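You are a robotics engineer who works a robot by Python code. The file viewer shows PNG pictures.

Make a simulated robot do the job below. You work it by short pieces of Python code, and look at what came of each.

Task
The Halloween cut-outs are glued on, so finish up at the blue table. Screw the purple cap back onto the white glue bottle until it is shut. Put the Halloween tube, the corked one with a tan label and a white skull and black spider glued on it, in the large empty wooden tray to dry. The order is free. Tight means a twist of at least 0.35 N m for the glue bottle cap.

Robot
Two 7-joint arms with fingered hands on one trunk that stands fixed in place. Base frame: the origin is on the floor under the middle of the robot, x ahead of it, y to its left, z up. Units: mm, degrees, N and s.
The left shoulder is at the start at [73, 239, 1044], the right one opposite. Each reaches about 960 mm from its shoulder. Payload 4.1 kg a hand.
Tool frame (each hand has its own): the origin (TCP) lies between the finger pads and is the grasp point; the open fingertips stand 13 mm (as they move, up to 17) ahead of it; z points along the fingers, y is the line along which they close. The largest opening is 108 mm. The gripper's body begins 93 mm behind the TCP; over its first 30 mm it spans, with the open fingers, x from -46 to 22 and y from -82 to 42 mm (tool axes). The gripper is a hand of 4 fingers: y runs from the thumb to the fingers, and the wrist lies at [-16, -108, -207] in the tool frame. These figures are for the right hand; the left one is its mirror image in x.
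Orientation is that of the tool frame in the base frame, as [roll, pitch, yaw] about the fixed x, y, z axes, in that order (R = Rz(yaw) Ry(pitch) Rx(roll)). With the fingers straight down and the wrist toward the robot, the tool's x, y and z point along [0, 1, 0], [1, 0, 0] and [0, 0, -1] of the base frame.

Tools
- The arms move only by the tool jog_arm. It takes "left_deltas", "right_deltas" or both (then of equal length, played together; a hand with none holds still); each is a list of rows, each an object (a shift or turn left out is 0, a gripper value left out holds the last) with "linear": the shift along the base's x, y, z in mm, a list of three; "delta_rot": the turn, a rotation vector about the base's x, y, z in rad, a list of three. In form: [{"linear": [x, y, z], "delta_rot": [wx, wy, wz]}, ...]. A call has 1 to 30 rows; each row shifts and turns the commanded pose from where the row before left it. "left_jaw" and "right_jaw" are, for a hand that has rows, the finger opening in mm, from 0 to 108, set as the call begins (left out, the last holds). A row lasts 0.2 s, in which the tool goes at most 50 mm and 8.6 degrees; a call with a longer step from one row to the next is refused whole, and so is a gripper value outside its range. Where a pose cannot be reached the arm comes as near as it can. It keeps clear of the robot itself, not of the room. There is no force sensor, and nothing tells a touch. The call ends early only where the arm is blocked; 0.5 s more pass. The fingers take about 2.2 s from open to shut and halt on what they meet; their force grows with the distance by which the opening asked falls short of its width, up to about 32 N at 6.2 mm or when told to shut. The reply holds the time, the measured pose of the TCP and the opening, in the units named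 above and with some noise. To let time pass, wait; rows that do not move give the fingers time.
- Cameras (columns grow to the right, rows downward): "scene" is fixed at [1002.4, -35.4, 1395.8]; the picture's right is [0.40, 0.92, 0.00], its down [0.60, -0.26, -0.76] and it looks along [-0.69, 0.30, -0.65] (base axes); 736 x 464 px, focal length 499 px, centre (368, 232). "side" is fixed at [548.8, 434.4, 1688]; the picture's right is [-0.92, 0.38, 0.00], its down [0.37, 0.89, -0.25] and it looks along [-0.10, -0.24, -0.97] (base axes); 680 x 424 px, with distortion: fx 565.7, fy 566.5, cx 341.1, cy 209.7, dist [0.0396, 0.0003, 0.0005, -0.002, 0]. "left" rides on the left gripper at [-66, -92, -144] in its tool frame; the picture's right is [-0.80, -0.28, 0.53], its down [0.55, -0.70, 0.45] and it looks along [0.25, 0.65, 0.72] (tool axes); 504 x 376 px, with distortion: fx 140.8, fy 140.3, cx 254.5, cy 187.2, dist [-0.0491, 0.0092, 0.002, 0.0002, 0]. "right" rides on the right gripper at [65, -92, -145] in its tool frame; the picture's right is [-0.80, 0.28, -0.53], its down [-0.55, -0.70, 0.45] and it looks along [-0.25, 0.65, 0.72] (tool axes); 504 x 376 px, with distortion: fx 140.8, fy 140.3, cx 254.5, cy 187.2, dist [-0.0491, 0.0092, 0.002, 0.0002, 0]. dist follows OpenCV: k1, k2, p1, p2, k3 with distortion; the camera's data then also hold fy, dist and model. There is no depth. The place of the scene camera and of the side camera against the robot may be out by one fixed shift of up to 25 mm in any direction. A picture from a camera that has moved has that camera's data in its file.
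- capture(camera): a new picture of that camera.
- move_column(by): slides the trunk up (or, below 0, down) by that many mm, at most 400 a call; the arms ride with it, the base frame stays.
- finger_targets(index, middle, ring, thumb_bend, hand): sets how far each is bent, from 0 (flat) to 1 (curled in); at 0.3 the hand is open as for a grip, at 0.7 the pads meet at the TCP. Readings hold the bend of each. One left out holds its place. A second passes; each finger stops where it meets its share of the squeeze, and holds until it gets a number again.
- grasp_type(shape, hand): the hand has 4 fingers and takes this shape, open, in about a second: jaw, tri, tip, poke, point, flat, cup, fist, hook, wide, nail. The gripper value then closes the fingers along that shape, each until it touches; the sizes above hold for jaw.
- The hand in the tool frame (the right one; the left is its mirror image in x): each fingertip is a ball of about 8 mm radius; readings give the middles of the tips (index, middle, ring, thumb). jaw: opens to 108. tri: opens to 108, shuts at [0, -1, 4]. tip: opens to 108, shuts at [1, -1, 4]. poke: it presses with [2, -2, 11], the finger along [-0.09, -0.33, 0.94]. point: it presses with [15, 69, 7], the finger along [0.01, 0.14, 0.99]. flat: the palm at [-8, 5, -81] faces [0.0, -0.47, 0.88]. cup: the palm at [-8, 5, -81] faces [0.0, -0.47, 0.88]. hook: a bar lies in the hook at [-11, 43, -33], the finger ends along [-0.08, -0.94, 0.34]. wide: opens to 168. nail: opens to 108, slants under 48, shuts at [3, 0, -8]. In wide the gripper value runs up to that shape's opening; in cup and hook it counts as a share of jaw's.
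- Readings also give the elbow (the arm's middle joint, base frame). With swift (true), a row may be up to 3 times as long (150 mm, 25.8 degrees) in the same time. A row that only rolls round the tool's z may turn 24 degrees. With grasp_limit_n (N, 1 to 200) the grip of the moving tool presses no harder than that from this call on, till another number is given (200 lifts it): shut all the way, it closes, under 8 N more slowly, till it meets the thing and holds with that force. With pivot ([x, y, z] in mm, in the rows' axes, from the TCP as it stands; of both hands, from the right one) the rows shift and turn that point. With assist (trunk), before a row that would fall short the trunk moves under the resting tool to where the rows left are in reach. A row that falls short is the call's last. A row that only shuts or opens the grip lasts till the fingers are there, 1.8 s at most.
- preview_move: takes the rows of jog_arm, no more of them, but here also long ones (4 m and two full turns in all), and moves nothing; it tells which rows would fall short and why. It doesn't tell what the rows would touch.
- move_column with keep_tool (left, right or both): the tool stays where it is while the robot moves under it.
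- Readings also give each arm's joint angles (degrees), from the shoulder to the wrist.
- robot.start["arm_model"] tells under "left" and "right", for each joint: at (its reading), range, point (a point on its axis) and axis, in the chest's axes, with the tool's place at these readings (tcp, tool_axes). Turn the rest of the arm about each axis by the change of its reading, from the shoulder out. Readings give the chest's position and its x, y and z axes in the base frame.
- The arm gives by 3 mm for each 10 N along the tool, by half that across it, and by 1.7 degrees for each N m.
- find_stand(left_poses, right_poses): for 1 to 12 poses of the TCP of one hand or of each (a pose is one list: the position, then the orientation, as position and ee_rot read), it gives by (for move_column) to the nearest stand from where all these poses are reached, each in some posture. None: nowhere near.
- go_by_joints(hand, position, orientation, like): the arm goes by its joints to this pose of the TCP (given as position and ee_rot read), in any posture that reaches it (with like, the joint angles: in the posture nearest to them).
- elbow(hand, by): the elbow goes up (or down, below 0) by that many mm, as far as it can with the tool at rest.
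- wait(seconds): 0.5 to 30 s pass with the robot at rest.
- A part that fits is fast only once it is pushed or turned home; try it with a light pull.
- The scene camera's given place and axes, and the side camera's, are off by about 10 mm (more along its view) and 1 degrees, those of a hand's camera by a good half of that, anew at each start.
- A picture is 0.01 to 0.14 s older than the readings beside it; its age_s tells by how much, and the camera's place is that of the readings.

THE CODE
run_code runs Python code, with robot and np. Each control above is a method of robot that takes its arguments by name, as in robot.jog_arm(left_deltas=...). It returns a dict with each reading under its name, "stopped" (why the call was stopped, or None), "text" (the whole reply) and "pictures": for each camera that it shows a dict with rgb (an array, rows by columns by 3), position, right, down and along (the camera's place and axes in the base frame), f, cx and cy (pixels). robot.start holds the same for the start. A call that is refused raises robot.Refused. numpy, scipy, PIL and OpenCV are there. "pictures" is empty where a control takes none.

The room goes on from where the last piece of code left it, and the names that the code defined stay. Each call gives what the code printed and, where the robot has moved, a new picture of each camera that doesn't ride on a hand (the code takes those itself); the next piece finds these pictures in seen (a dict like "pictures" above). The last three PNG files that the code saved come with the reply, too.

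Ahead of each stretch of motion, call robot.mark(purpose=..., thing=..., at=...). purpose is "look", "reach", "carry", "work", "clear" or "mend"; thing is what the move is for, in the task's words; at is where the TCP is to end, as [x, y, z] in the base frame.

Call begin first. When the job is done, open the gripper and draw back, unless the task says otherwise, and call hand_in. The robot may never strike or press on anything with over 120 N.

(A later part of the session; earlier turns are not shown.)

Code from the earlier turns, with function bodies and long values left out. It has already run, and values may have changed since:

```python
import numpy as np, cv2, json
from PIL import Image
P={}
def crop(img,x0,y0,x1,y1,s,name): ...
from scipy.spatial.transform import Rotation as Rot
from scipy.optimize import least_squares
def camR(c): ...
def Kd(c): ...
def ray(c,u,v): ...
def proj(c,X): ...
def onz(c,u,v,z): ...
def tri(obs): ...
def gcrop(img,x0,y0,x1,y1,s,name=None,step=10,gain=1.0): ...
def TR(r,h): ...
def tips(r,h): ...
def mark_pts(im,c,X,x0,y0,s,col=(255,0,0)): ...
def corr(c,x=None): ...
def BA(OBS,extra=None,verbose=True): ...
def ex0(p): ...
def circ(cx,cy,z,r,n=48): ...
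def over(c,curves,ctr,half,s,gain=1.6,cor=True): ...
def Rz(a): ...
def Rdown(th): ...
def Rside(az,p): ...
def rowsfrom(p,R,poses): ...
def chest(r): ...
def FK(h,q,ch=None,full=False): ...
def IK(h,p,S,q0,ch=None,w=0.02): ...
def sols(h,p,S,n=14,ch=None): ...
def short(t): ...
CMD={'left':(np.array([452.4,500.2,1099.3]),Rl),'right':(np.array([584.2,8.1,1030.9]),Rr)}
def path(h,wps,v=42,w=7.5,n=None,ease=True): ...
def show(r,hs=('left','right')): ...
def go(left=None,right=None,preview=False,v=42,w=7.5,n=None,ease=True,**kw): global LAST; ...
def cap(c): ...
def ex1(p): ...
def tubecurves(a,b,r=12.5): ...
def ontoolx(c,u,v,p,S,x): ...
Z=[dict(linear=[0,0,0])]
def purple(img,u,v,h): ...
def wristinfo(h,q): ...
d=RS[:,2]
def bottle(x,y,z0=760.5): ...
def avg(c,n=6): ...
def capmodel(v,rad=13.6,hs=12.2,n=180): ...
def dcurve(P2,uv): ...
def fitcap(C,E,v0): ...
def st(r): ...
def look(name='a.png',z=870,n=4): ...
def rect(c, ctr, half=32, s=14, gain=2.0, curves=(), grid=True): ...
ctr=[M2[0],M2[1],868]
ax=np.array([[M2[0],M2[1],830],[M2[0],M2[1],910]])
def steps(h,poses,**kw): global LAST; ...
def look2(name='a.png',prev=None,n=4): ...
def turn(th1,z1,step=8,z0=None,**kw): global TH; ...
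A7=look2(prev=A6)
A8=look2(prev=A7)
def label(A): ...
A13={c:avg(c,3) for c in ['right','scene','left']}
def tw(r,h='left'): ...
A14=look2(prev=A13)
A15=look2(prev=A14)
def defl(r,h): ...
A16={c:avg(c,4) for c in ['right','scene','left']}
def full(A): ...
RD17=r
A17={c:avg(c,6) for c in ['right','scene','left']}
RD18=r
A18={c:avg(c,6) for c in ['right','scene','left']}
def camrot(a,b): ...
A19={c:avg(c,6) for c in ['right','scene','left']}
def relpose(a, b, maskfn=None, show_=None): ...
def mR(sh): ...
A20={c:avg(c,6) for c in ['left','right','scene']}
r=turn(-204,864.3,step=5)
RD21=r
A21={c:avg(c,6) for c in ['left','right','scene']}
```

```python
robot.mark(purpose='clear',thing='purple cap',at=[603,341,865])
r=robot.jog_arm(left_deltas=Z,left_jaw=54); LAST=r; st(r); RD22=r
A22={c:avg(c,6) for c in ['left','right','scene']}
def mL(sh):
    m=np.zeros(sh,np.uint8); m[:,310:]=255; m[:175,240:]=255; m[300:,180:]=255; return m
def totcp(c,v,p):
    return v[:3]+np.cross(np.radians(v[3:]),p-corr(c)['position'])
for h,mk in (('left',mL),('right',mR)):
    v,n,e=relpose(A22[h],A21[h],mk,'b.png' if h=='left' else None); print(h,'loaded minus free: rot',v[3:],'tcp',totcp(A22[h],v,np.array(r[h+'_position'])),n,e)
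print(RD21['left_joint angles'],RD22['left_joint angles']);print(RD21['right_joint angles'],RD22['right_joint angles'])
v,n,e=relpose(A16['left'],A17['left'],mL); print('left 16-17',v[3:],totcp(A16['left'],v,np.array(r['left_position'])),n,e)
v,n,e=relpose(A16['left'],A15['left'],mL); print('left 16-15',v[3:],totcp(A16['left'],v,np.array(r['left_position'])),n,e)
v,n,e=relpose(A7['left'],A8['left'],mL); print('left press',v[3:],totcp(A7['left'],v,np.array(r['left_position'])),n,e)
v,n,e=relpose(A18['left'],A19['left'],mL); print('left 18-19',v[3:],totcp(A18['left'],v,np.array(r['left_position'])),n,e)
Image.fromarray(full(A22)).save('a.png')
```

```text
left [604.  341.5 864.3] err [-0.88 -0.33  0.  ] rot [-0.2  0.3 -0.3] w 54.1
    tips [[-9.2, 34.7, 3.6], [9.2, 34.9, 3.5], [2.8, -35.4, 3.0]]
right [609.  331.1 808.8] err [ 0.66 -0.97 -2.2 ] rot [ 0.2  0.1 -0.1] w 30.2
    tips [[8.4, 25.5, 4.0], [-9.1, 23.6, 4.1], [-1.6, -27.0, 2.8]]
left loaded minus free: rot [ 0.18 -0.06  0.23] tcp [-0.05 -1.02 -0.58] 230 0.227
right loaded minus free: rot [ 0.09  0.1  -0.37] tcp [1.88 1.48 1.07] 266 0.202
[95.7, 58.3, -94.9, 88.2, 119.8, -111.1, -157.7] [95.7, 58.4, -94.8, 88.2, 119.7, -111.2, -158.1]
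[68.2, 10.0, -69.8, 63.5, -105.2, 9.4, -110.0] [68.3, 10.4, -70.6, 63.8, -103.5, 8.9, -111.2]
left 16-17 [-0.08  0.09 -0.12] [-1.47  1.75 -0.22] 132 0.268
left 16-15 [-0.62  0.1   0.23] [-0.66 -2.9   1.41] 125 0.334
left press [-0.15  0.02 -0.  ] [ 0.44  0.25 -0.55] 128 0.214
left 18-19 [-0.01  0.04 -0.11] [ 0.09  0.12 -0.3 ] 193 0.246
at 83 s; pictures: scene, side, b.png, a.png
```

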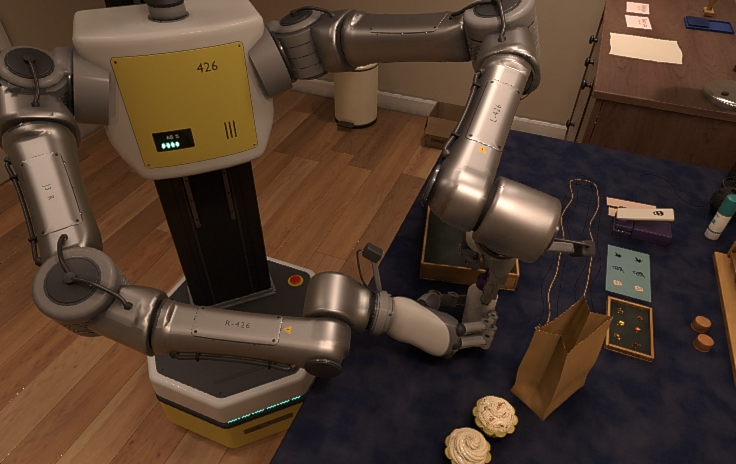

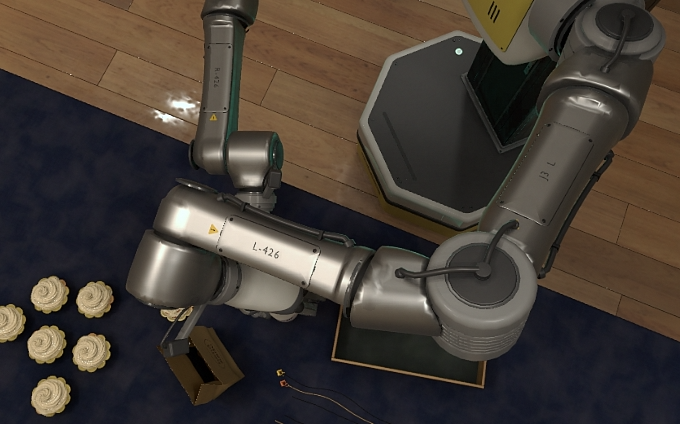

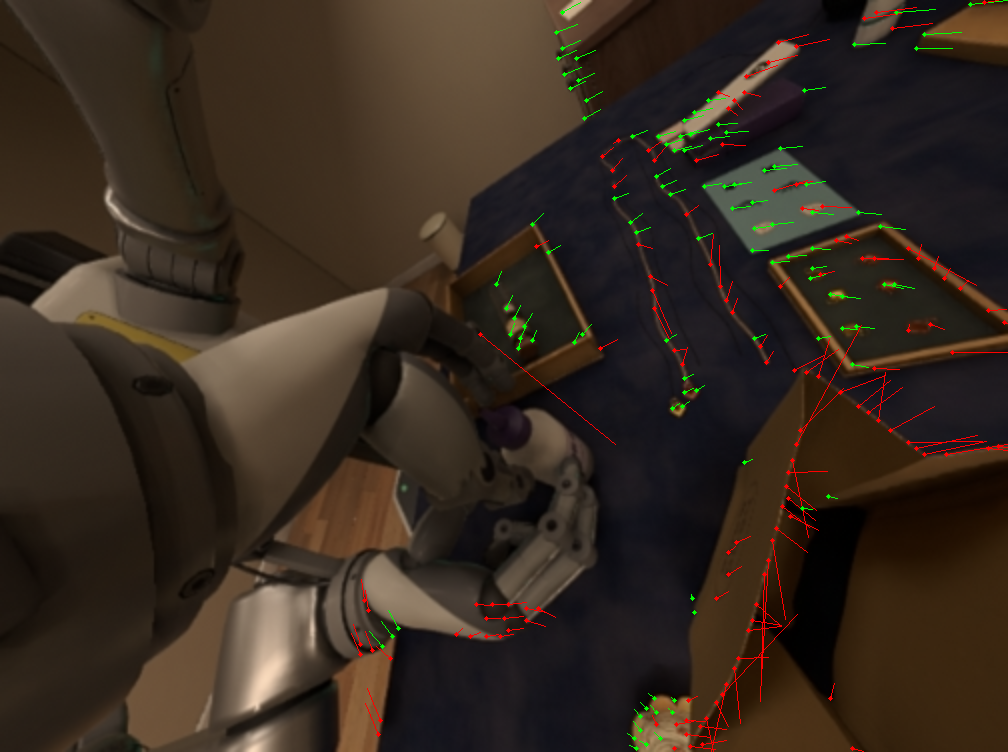

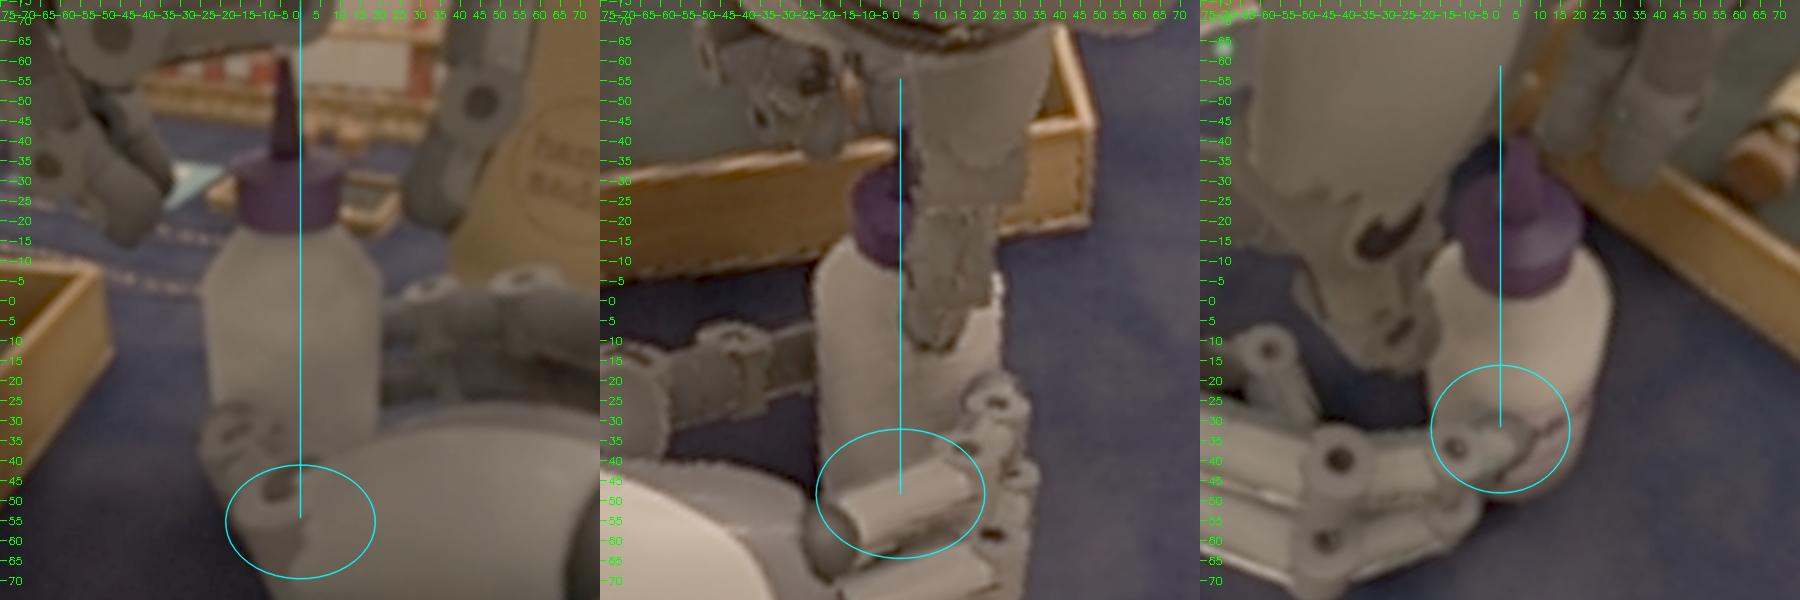

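```python
np.set_printoptions(precision=1)
pl_,Sl_=CMD['left']; pr_,Sr_=CMD['right']
Lrows,Lp=path('left',[(pl_+[0,0,50],Sl_),(pl_+[-25,45,160],Rdown(-170))],v=30,n=12)
Rrows,Rp=path('right',[(pr_-60*np.array([d[0],d[1],-.15]),Sr_),(pr_-140*np.array([d[0],d[1],0])+[-10,0,75],Sr_)],v=30,n=8)
Rrows=Z*5+Rrows; Lrows=Lrows+Z
pv=robot.preview_move(left_deltas=Lrows,right_deltas=Rrows)['text']; print(pv)
if 'every row is in reach' in pv:
    robot.mark(purpose='clear',thing='white glue bottle',at=Rp[-1][0].tolist())
    r=robot.jog_arm(left_deltas=Lrows,right_deltas=Rrows,right_jaw=85); CMD['left']=Lp[-1];CMD['right']=Rp[-1]; LAST=r; show(r)
    F={c:avg(c,4) for c in ['left','right','scene','side']}
    Image.fromarray(full(F)).save('a.png')
    Image.fromarray(np.hstack([gcrop(P['scene']['rgb'],380,150,736,464,2,step=50,gain=1.4),gcrop(F['scene']['rgb'],380,150,736,464,2,step=50,gain=1.4)])).save('b.png')
    Image.fromarray(cv2.resize(np.hstack([F['left']['rgb'],F['right']['rgb']]),None,fx=1.6,fy=1.6)).save('c.png')
```

```text
every row is in reach
left fingertips at the last pose, as now bent (base frame): [[542.0, 389.0, 1021.0], [545.0, 372.0, 1021.0], [591.0, 361.0, 1085.0], [613.0, 390.0, 1022.0]]
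right fingertips at the last pose, as now bent (base frame): [[654.0, 216.0, 893.0], [654.0, 210.0, 876.0], [646.0, 129.0, 885.0], [605.0, 198.0, 883.0]]
stopped None clock 86.4
left [ 578.1  386.6 1025.7] err [-1.8 -0.2  1.4] [ 0.1  0.  -0.1] w 54.1 tri [0.5, 0.5, 0.95, 0.5] 
  tips [[-9.2, 34.7, 3.6], [9.2, 34.9, 3.5], [28.0, -8.1, -61.0], [2.8, -35.4, 3.0]] 
  q [119.4, 63.1, -116.8, 73.9, 147.2, -114.9, -143.7] elbow [347.7, 435.3, 1271.8]
right [632.8 204.2 885.1] err [ 0.4 -0.8 -0.9] [ 0.1  0.1 -0.1] w 84.7 tri [0.38, 0.38, 0.95, 0.39] 
  tips [[8.6, 50.6, 3.7], [-9.3, 50.4, 4.6], [-26.8, -7.8, -59.0], [-5.9, -49.6, 2.5]] 
  q [69.5, 30.1, -69.7, 80.8, -88.3, 12.1, -119.6] elbow [451.3, -327.6, 956.7]
at 86 s; pictures: scene, side, a.png, b.png, c.png
```

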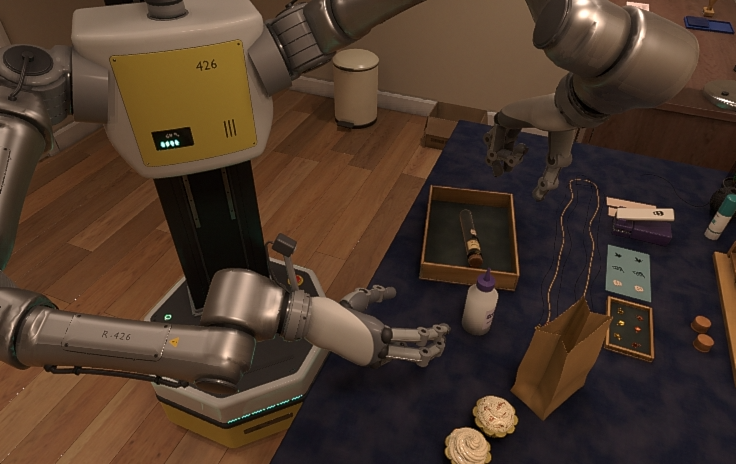

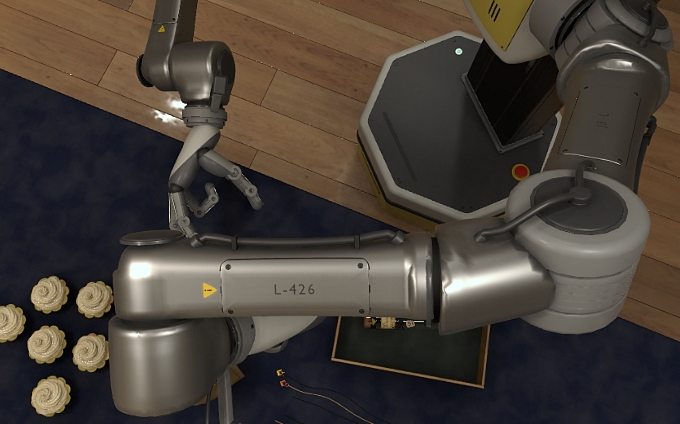

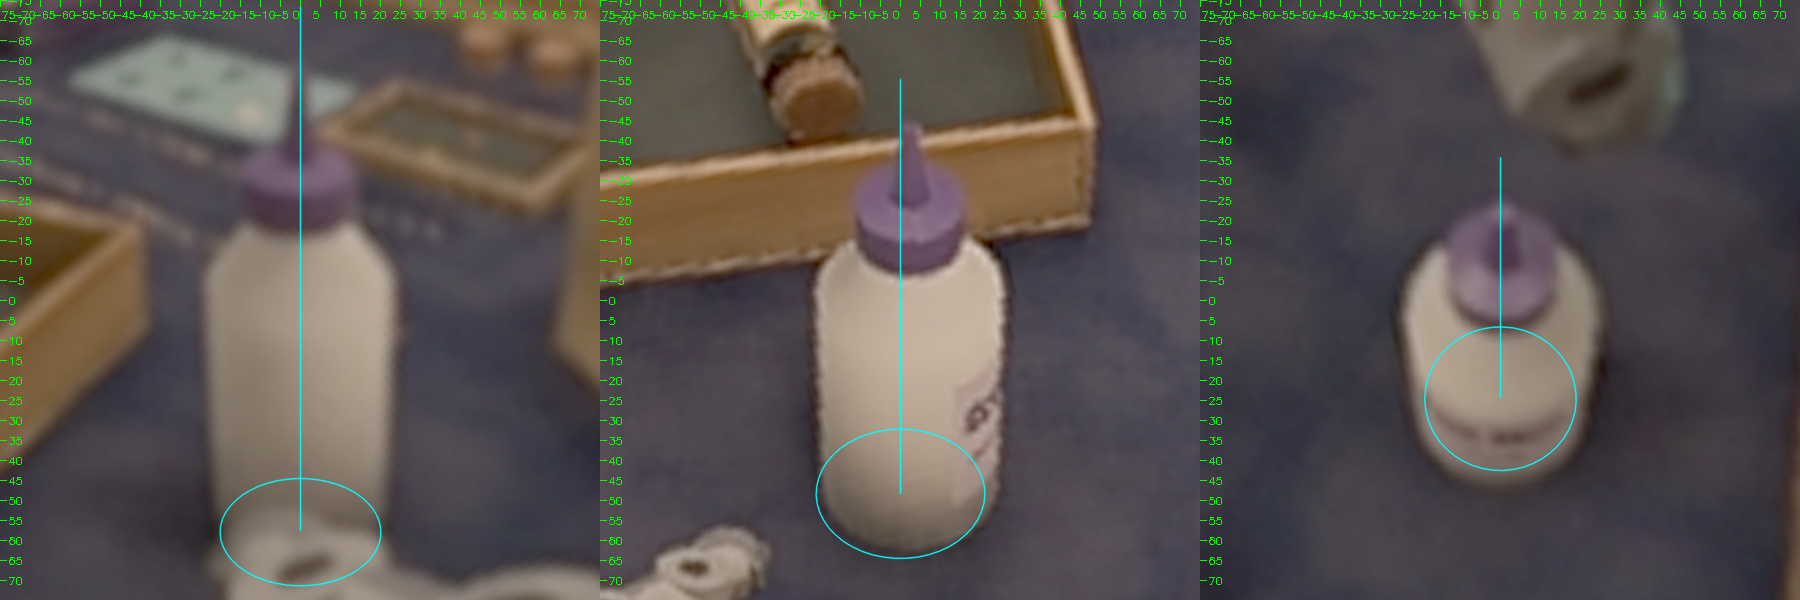

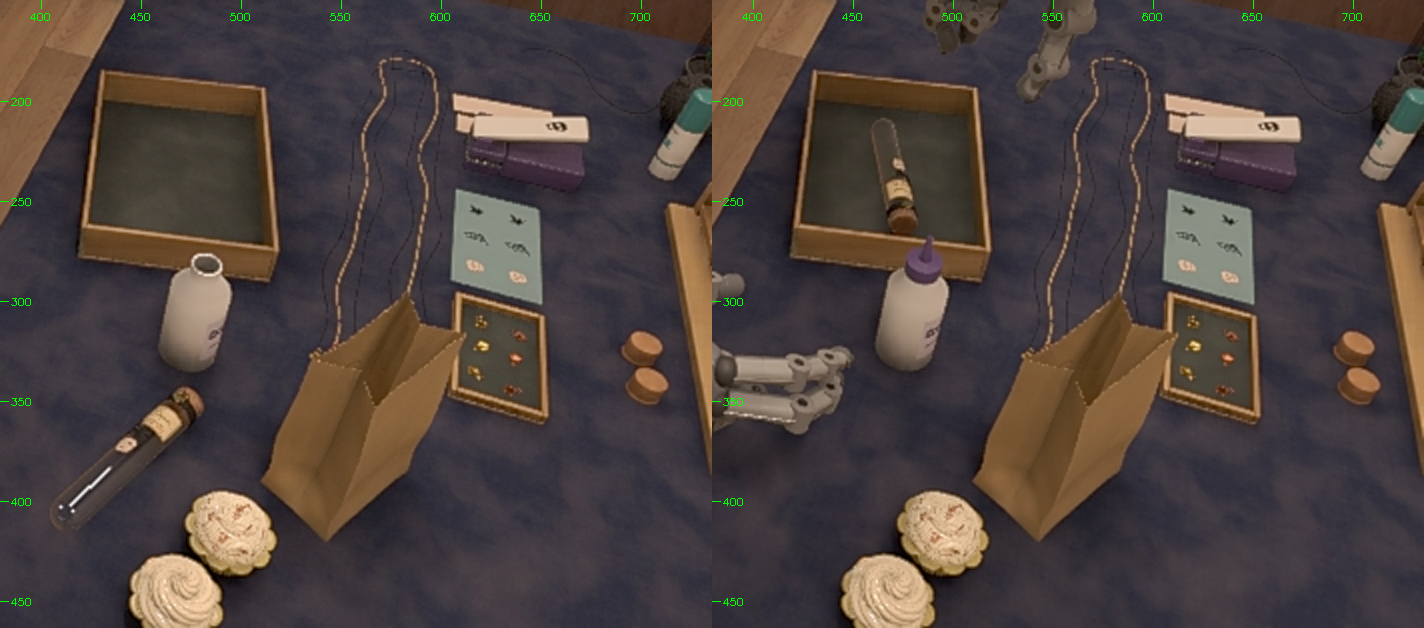

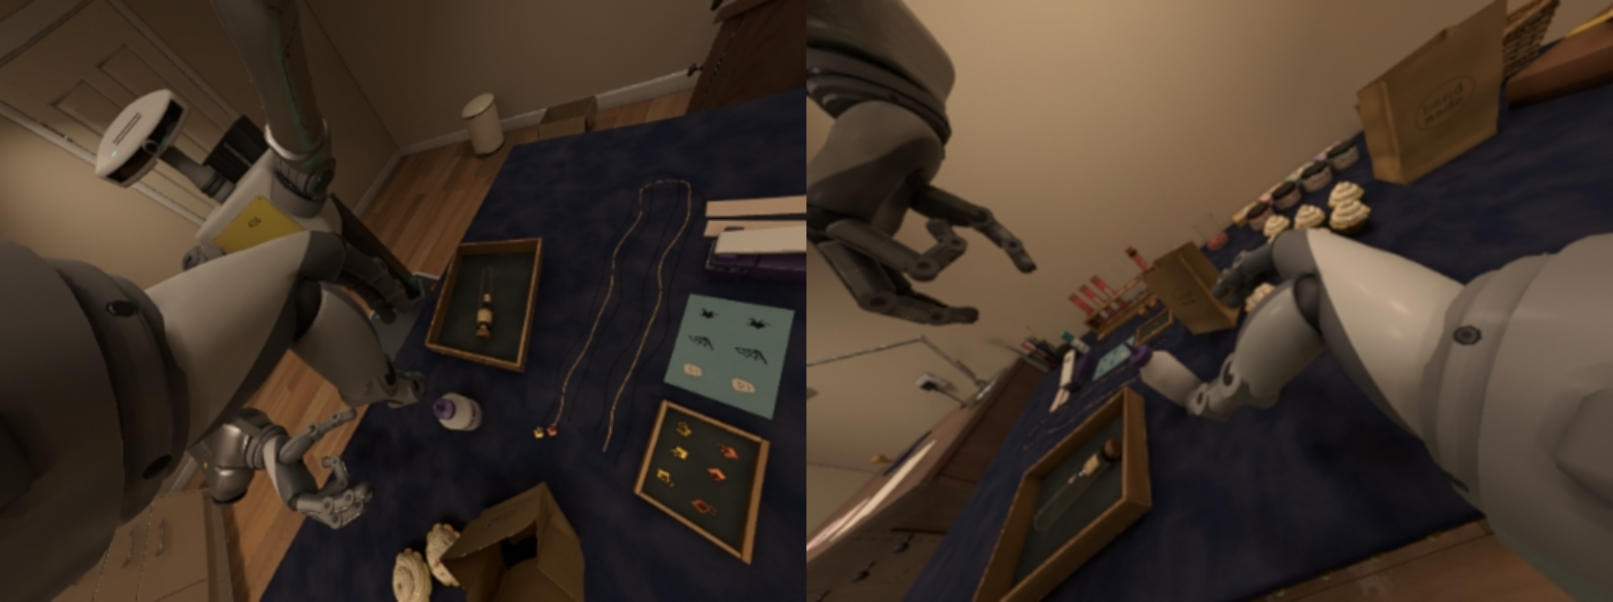

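Request:
hand_in()

```text
Handed in.
```

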